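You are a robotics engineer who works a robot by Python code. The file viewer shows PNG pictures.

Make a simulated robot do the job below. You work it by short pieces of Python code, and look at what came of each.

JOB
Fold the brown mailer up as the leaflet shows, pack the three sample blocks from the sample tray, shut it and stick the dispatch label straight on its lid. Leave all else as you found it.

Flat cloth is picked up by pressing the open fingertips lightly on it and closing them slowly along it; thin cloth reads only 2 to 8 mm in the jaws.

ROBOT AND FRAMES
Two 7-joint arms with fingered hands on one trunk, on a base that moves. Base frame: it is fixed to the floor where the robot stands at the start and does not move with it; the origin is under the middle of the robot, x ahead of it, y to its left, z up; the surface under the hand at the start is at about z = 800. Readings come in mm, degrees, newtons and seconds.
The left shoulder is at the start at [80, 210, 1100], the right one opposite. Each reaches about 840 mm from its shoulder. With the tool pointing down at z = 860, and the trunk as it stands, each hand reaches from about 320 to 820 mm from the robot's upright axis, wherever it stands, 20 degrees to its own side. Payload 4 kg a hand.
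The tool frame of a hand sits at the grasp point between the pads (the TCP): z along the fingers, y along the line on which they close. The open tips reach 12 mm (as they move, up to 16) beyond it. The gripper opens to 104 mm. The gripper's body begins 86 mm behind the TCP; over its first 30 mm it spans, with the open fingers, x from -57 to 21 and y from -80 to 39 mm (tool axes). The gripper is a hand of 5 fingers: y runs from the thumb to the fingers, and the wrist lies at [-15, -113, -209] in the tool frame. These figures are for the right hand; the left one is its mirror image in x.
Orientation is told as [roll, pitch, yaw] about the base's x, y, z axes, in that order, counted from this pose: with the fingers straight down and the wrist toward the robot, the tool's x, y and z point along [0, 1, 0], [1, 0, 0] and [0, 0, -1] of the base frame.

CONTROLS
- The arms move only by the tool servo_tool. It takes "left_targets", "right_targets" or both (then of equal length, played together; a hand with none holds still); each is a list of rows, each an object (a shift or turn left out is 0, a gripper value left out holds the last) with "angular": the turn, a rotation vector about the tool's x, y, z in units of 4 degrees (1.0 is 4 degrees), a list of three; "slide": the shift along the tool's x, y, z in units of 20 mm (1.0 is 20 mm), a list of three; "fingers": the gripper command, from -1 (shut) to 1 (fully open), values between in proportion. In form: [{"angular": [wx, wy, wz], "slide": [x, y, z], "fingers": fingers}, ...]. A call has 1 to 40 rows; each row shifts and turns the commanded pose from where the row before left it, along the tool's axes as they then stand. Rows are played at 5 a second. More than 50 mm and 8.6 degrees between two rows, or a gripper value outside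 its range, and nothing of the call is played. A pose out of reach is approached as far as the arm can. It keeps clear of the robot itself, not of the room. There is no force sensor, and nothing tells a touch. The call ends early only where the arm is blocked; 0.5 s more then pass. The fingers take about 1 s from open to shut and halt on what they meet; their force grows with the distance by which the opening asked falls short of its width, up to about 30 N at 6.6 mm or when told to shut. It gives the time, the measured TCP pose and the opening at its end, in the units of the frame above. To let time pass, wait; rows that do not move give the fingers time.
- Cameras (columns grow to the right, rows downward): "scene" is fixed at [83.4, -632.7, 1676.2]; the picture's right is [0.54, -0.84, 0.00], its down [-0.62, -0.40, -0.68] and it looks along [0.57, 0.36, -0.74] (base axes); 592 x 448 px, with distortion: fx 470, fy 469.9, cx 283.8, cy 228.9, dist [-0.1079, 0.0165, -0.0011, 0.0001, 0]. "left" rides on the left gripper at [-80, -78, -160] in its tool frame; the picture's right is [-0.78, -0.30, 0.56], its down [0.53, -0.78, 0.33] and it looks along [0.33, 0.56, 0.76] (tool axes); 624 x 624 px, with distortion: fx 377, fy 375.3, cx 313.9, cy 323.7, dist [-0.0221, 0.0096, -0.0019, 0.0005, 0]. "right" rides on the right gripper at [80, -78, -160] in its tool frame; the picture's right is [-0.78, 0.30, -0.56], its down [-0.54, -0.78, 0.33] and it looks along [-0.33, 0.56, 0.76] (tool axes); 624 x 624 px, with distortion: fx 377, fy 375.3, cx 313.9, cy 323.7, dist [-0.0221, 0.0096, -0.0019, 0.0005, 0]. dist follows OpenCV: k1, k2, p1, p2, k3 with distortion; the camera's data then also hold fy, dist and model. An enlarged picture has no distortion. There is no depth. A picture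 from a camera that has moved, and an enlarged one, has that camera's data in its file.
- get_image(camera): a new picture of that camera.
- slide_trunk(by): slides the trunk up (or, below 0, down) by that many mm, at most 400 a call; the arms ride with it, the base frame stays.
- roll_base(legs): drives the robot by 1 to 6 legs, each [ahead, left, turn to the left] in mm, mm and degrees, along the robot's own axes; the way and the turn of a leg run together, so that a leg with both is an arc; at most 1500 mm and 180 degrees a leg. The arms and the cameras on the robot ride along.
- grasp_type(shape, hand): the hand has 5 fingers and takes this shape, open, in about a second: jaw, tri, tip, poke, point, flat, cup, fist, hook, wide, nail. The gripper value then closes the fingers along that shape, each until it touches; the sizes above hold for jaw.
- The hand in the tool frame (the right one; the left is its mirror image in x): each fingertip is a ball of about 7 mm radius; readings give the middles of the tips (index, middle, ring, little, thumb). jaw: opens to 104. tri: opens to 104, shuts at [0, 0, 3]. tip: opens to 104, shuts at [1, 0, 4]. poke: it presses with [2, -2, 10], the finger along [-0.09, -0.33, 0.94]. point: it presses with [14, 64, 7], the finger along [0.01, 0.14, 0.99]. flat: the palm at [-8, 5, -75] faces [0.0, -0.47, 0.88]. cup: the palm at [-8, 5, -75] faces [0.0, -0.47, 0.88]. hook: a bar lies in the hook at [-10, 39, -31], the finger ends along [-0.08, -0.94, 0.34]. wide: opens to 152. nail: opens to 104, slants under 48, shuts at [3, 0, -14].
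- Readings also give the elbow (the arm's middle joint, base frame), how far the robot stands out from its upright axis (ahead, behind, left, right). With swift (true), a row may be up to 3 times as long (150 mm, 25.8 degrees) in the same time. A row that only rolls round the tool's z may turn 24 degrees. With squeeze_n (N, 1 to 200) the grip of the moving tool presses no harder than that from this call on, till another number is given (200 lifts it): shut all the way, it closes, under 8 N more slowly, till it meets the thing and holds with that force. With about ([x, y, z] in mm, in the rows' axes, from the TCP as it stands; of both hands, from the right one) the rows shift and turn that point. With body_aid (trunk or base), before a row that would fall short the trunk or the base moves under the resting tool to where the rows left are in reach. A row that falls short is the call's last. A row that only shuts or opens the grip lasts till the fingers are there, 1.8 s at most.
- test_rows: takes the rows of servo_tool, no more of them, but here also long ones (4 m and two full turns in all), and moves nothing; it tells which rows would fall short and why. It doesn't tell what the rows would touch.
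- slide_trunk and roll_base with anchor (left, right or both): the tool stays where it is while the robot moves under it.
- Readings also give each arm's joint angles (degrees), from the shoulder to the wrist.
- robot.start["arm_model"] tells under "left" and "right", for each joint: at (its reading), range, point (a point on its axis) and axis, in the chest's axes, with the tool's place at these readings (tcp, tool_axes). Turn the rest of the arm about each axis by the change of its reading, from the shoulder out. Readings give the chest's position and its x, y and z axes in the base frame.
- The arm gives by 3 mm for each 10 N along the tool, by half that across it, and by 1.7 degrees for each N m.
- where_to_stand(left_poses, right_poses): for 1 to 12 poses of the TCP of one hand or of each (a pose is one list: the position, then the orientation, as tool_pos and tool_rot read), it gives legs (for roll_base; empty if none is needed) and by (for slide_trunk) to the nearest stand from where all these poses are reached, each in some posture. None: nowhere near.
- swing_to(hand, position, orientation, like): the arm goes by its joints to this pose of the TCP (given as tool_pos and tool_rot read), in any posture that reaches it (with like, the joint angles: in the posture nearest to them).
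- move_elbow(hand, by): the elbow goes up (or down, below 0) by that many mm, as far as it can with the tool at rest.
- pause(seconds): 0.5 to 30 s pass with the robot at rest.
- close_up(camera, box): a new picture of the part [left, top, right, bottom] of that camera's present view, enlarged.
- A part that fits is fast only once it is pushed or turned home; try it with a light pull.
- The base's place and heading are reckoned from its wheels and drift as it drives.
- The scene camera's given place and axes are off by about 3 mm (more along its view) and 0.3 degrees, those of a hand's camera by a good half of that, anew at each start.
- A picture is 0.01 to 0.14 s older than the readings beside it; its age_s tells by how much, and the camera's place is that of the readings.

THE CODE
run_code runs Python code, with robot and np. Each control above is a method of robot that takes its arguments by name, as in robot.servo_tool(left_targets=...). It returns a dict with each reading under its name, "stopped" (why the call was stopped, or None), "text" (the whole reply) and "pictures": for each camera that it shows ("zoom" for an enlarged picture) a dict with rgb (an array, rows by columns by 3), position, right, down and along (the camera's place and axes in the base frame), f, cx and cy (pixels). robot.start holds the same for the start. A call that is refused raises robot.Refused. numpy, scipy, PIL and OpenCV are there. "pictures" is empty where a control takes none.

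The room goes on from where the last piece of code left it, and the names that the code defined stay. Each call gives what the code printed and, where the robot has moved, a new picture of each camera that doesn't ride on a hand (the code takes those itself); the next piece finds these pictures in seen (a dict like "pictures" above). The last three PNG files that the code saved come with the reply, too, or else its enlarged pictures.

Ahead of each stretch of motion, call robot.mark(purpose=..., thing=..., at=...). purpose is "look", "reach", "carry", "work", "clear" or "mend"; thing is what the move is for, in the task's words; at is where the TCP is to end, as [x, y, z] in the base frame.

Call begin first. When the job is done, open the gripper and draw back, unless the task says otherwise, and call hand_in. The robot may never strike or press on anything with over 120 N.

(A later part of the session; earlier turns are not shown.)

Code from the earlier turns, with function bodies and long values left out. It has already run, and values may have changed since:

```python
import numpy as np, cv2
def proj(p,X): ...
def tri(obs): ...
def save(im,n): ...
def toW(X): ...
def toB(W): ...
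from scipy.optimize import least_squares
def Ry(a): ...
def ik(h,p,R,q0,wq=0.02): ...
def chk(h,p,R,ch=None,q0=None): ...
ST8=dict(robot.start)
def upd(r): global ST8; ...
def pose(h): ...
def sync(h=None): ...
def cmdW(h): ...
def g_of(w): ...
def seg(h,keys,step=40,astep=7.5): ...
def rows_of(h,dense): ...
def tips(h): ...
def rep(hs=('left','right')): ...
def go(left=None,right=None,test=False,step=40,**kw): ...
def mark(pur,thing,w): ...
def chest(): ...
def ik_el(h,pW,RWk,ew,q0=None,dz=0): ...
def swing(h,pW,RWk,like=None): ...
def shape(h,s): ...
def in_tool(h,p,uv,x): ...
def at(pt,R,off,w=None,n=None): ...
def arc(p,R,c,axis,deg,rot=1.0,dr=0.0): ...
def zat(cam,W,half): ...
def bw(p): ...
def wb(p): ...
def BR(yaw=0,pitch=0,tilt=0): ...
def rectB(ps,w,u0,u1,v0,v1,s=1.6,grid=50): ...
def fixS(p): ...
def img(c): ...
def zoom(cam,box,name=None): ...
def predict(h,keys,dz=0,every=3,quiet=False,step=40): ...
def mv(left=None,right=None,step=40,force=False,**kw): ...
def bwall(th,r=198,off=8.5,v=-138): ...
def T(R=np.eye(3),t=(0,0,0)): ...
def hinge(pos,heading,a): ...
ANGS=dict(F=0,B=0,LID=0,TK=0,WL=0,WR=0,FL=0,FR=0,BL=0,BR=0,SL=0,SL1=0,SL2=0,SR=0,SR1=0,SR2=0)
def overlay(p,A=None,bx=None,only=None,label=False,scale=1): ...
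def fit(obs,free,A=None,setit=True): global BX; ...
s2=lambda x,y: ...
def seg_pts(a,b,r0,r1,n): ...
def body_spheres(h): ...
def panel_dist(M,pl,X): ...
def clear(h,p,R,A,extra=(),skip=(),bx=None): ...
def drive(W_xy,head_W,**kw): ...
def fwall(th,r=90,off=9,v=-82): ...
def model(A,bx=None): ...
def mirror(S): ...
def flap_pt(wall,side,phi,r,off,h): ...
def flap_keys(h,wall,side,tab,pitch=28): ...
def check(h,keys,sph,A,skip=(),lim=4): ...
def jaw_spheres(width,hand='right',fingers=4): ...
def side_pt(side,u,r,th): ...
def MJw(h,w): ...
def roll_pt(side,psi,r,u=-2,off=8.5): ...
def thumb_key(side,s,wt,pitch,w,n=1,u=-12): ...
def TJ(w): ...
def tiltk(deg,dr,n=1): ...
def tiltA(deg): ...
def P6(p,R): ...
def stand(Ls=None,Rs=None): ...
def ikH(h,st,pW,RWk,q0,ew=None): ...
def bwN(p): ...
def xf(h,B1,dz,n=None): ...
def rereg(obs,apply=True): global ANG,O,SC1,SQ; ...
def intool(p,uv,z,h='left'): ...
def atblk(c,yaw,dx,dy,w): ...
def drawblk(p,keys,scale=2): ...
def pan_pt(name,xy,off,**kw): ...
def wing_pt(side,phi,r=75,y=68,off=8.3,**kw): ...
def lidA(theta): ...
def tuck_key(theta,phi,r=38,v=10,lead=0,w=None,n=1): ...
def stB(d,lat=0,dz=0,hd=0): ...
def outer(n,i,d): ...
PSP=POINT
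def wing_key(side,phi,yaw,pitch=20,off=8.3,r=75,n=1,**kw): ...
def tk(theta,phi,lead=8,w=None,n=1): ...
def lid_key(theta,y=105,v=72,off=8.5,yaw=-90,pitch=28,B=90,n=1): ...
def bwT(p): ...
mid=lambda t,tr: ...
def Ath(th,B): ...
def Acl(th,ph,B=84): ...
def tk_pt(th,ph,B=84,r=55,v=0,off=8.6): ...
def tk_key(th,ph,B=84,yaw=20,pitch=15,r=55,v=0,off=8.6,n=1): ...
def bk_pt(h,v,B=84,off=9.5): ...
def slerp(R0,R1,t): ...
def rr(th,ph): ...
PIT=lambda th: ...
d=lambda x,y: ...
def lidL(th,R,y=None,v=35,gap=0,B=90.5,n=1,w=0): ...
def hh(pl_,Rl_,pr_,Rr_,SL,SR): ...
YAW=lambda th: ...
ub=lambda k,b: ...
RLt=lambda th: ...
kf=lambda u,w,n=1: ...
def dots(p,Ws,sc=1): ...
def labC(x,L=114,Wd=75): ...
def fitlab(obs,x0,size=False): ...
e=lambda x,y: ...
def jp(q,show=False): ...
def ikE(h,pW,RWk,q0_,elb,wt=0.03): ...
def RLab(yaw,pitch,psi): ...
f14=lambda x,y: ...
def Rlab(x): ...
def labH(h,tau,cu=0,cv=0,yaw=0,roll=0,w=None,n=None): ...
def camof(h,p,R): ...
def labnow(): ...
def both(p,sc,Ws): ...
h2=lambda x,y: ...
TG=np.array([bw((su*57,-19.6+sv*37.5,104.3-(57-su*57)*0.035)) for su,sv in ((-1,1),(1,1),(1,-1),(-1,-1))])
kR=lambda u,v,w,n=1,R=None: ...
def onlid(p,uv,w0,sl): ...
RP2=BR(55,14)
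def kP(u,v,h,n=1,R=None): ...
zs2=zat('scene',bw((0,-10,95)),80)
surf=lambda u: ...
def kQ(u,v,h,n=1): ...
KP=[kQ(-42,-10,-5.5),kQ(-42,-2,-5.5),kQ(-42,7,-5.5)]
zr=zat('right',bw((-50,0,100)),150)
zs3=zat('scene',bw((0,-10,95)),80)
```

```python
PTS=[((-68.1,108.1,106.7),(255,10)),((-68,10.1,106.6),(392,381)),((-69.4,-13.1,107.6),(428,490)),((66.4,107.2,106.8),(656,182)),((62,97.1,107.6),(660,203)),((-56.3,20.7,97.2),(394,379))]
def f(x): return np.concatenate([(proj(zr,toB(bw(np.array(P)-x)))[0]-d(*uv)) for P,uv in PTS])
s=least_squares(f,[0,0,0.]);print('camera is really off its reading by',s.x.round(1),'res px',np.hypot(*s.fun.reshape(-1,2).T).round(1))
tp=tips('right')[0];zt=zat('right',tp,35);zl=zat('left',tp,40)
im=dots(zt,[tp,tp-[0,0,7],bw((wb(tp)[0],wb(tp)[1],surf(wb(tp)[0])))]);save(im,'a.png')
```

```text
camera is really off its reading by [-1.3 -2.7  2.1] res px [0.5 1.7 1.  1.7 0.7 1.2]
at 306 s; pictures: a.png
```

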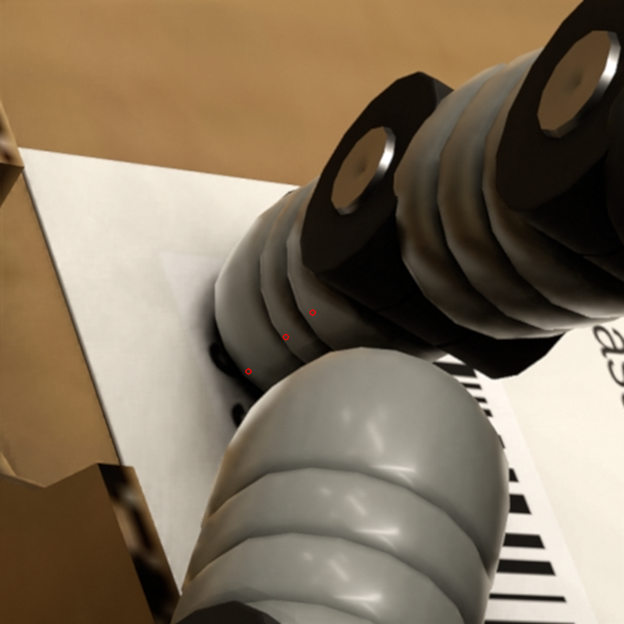

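```python
KP=[kQ(0,7,-5,2),kQ(44,7,-4.5,2),kQ(44,-42,-4.5,3),kQ(0,-42,-5,2),kQ(-41,-42,-5,2),kQ(-41,-24,-5,1)]
for k in KP: 
    c_=clear('right',k[0]+np.array([0,0,5]),k[1],ANGS,PSP['right'][2:],skip=('LID','TK','WL','WR'));assert c_[0][1][0]>2,c_
mark('work','dispatch label',KP[-1][0])
mv(right=KP)
Kc=[kQ(-41,-26,14,1),kQ(-50,-70,55,2),kQ(-60,-150,85,2)]
mark('clear','dispatch label',Kc[-1][0])
mv(right=Kc)
zs3=zat('scene',bw((0,-5,80)),85);zr=zat('right',bw((-10,-10,100)),150);ps=img('scene')
save(cv2.resize(zs3['rgb'],None,fx=2,fy=2,interpolation=cv2.INTER_CUBIC),'a.png');save(cv2.resize(zr['rgb'],None,fx=1.5,fy=1.5,interpolation=cv2.INTER_CUBIC),'b.png')
```

```text
right W [-160.8  -44.    87.3] err [-0.   1.7  5.3] [ 0.5 -0.   0. ] grip 96.0 q [ 65.  75. -82.  92.  91. -49. -20.] elb [-490. -359.  214.]
   tips [[-132.3, 10.5, 101.2], [-167.6, -66.3, 141.7], [-157.7, -78.6, 144.4], [-150.1, -88.3, 149.3], [-158.4, -14.6, 121.9]]
right W [-190.6 -166.5  174.4] err [2.5 2.5 4. ] [0.1 0.  0.1] grip 96.0 q [ 79.  81. -69.  88. 108. -67. -34.] elb [-550. -389.  241.]
   tips [[-161.6, -111.9, 190.1], [-197.3, -188.4, 228.9], [-187.5, -200.7, 231.7], [-179.8, -210.3, 236.7], [-188.2, -136.9, 208.8]]
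at 310 s; pictures: scene, a.png, b.png
```

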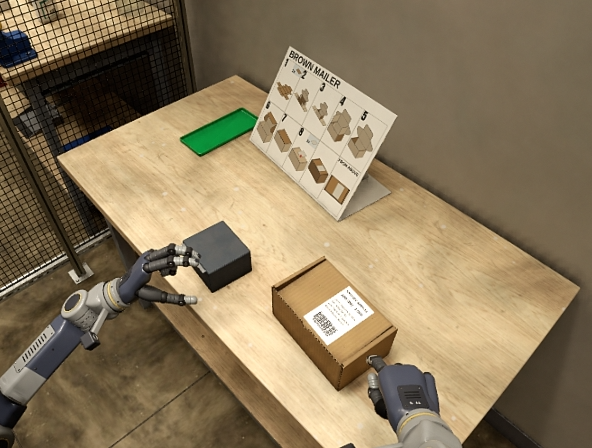

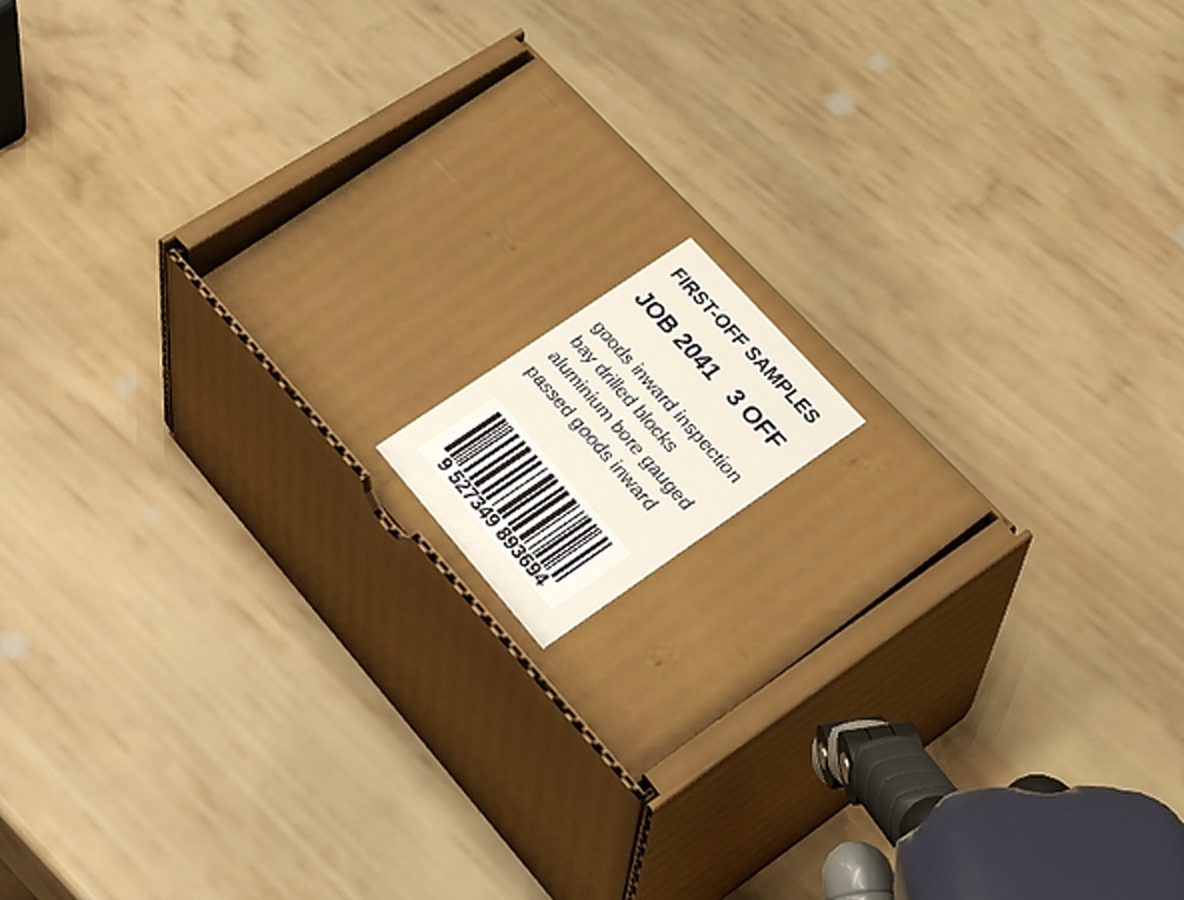

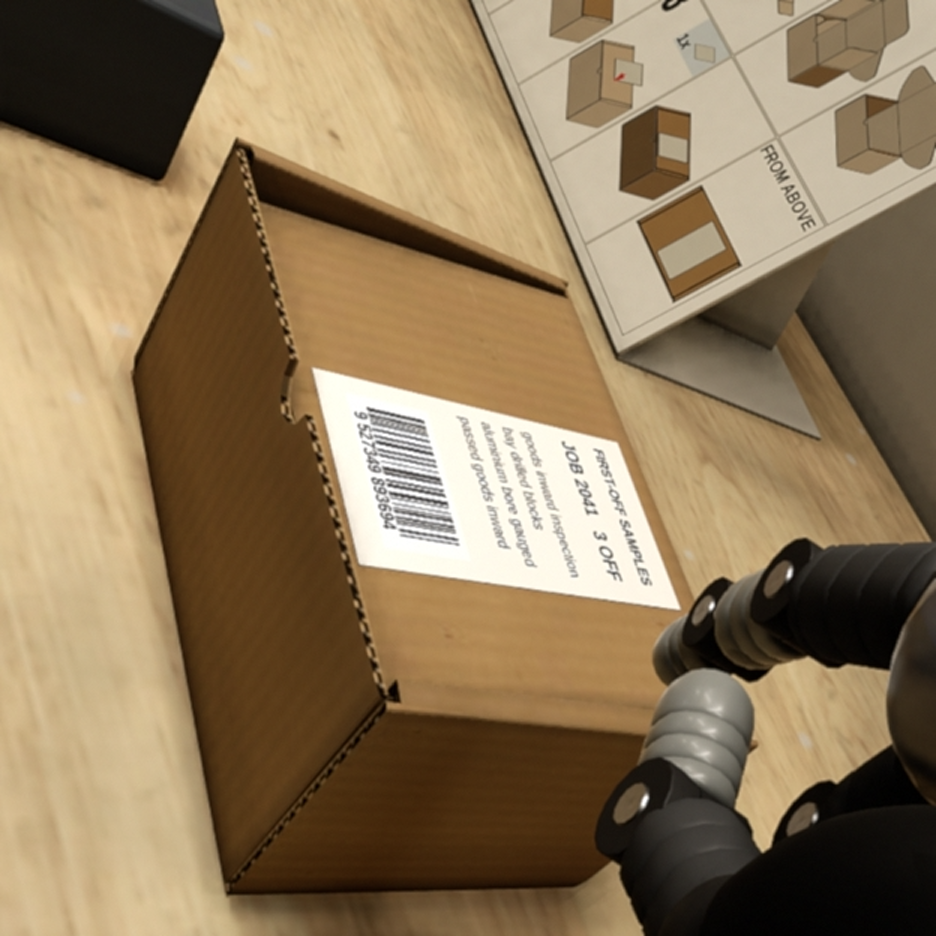

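```python
P={}
for nm,a,b in (('lab0',(376,445),(312,367)),('lab1',(690,238),(617,442)),('lab2',(866,422),(680,609)),('lab3',(544,649),(359,563)),('LF',(161,240),(238,140)),('LB',(522,32),(566,282)),('RF',(651,811),(386,711)),('LF0',(167,433),(134,373)),('lidBL',(535,58),(568,296))):
    r=tri([(zs3,h2(*a)),(zr,d(*b))]);P[nm]=wb(toW(r[0]));print(nm,P[nm].round(1),r[1])
an=lambda a,b: np.degrees(np.arctan2(*(P[b]-P[a])[1::-1]))
print('label edges',[round(x,2) for x in (an('lab0','lab1'),an('lab3','lab2'),an('lab3','lab0')-90,an('lab2','lab1')-90)],'box edges',[round(x,2) for x in (an('LF','LB'),an('RF','LF')-90)])
print('label centre',np.mean([P['lab%d'%i] for i in range(4)],0).round(1),'box centre',((P['RF']+P['LB'])/2).round(1))
print('lid slope',np.degrees(np.arctan2((P['lab1']+P['lab2']-P['lab0']-P['lab3'])[2],228)).round(1))
a=robot.start['pictures']['scene']['rgb'] if 'pictures' in robot.start and 'scene' in robot.start['pictures'] else None
if a is not None: save(cv2.resize(np.hstack([a,ps['rgb']]),None,fx=1.3,fy=1.3,interpolation=cv2.INTER_CUBIC),'a.png')
```

```text
lab0 [-54.8  22.2  95. ] [0.5 0.5]
lab1 [ 57.8  19.  105.7] [0.7 0.7]
lab2 [ 56.1 -56.5 105.2] [0.3 0.3]
lab3 [-57.5 -54.6  96.2] [0.1 0.1]
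LF [-66.7 109.5 104.5] [1.2 1.2]
LB [ 67.3 108.2 105.1] [0.7 0.7]
RF [ -67.6 -109.2  104.7] [0.3 0.3]
LF0 [-66.2 109.3   0.6] [1.9 1.9]
lidBL [ 63.5  97.3 106.1] [0.8 0.8]
label edges [np.float64(-1.64), np.float64(-0.99), np.float64(-2.01), np.float64(-1.28)] box edges [np.float64(-0.56), np.float64(-0.23)]
label centre [  0.4 -17.5 100.5] box centre [-1.000e-01 -5.000e-01  1.049e+02]
lid slope 4.9
at 310 s; pictures: a.png
```

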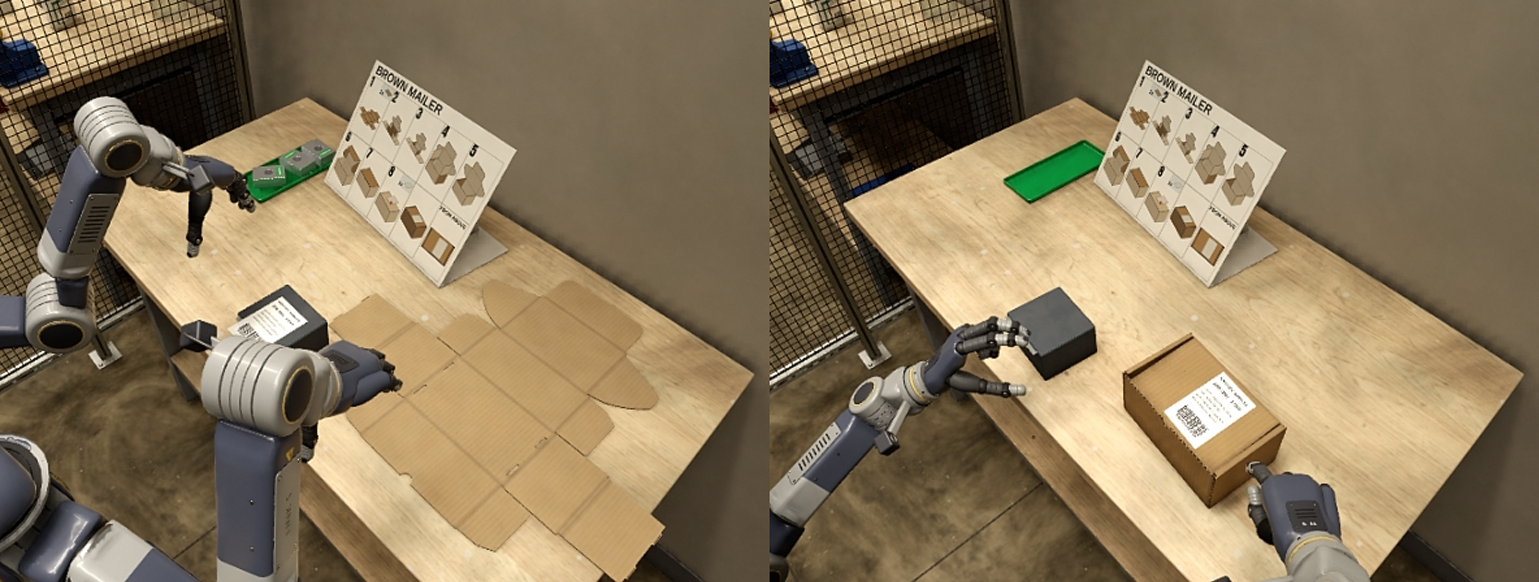

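Request:
hand_in()

```text
Handed in.
```

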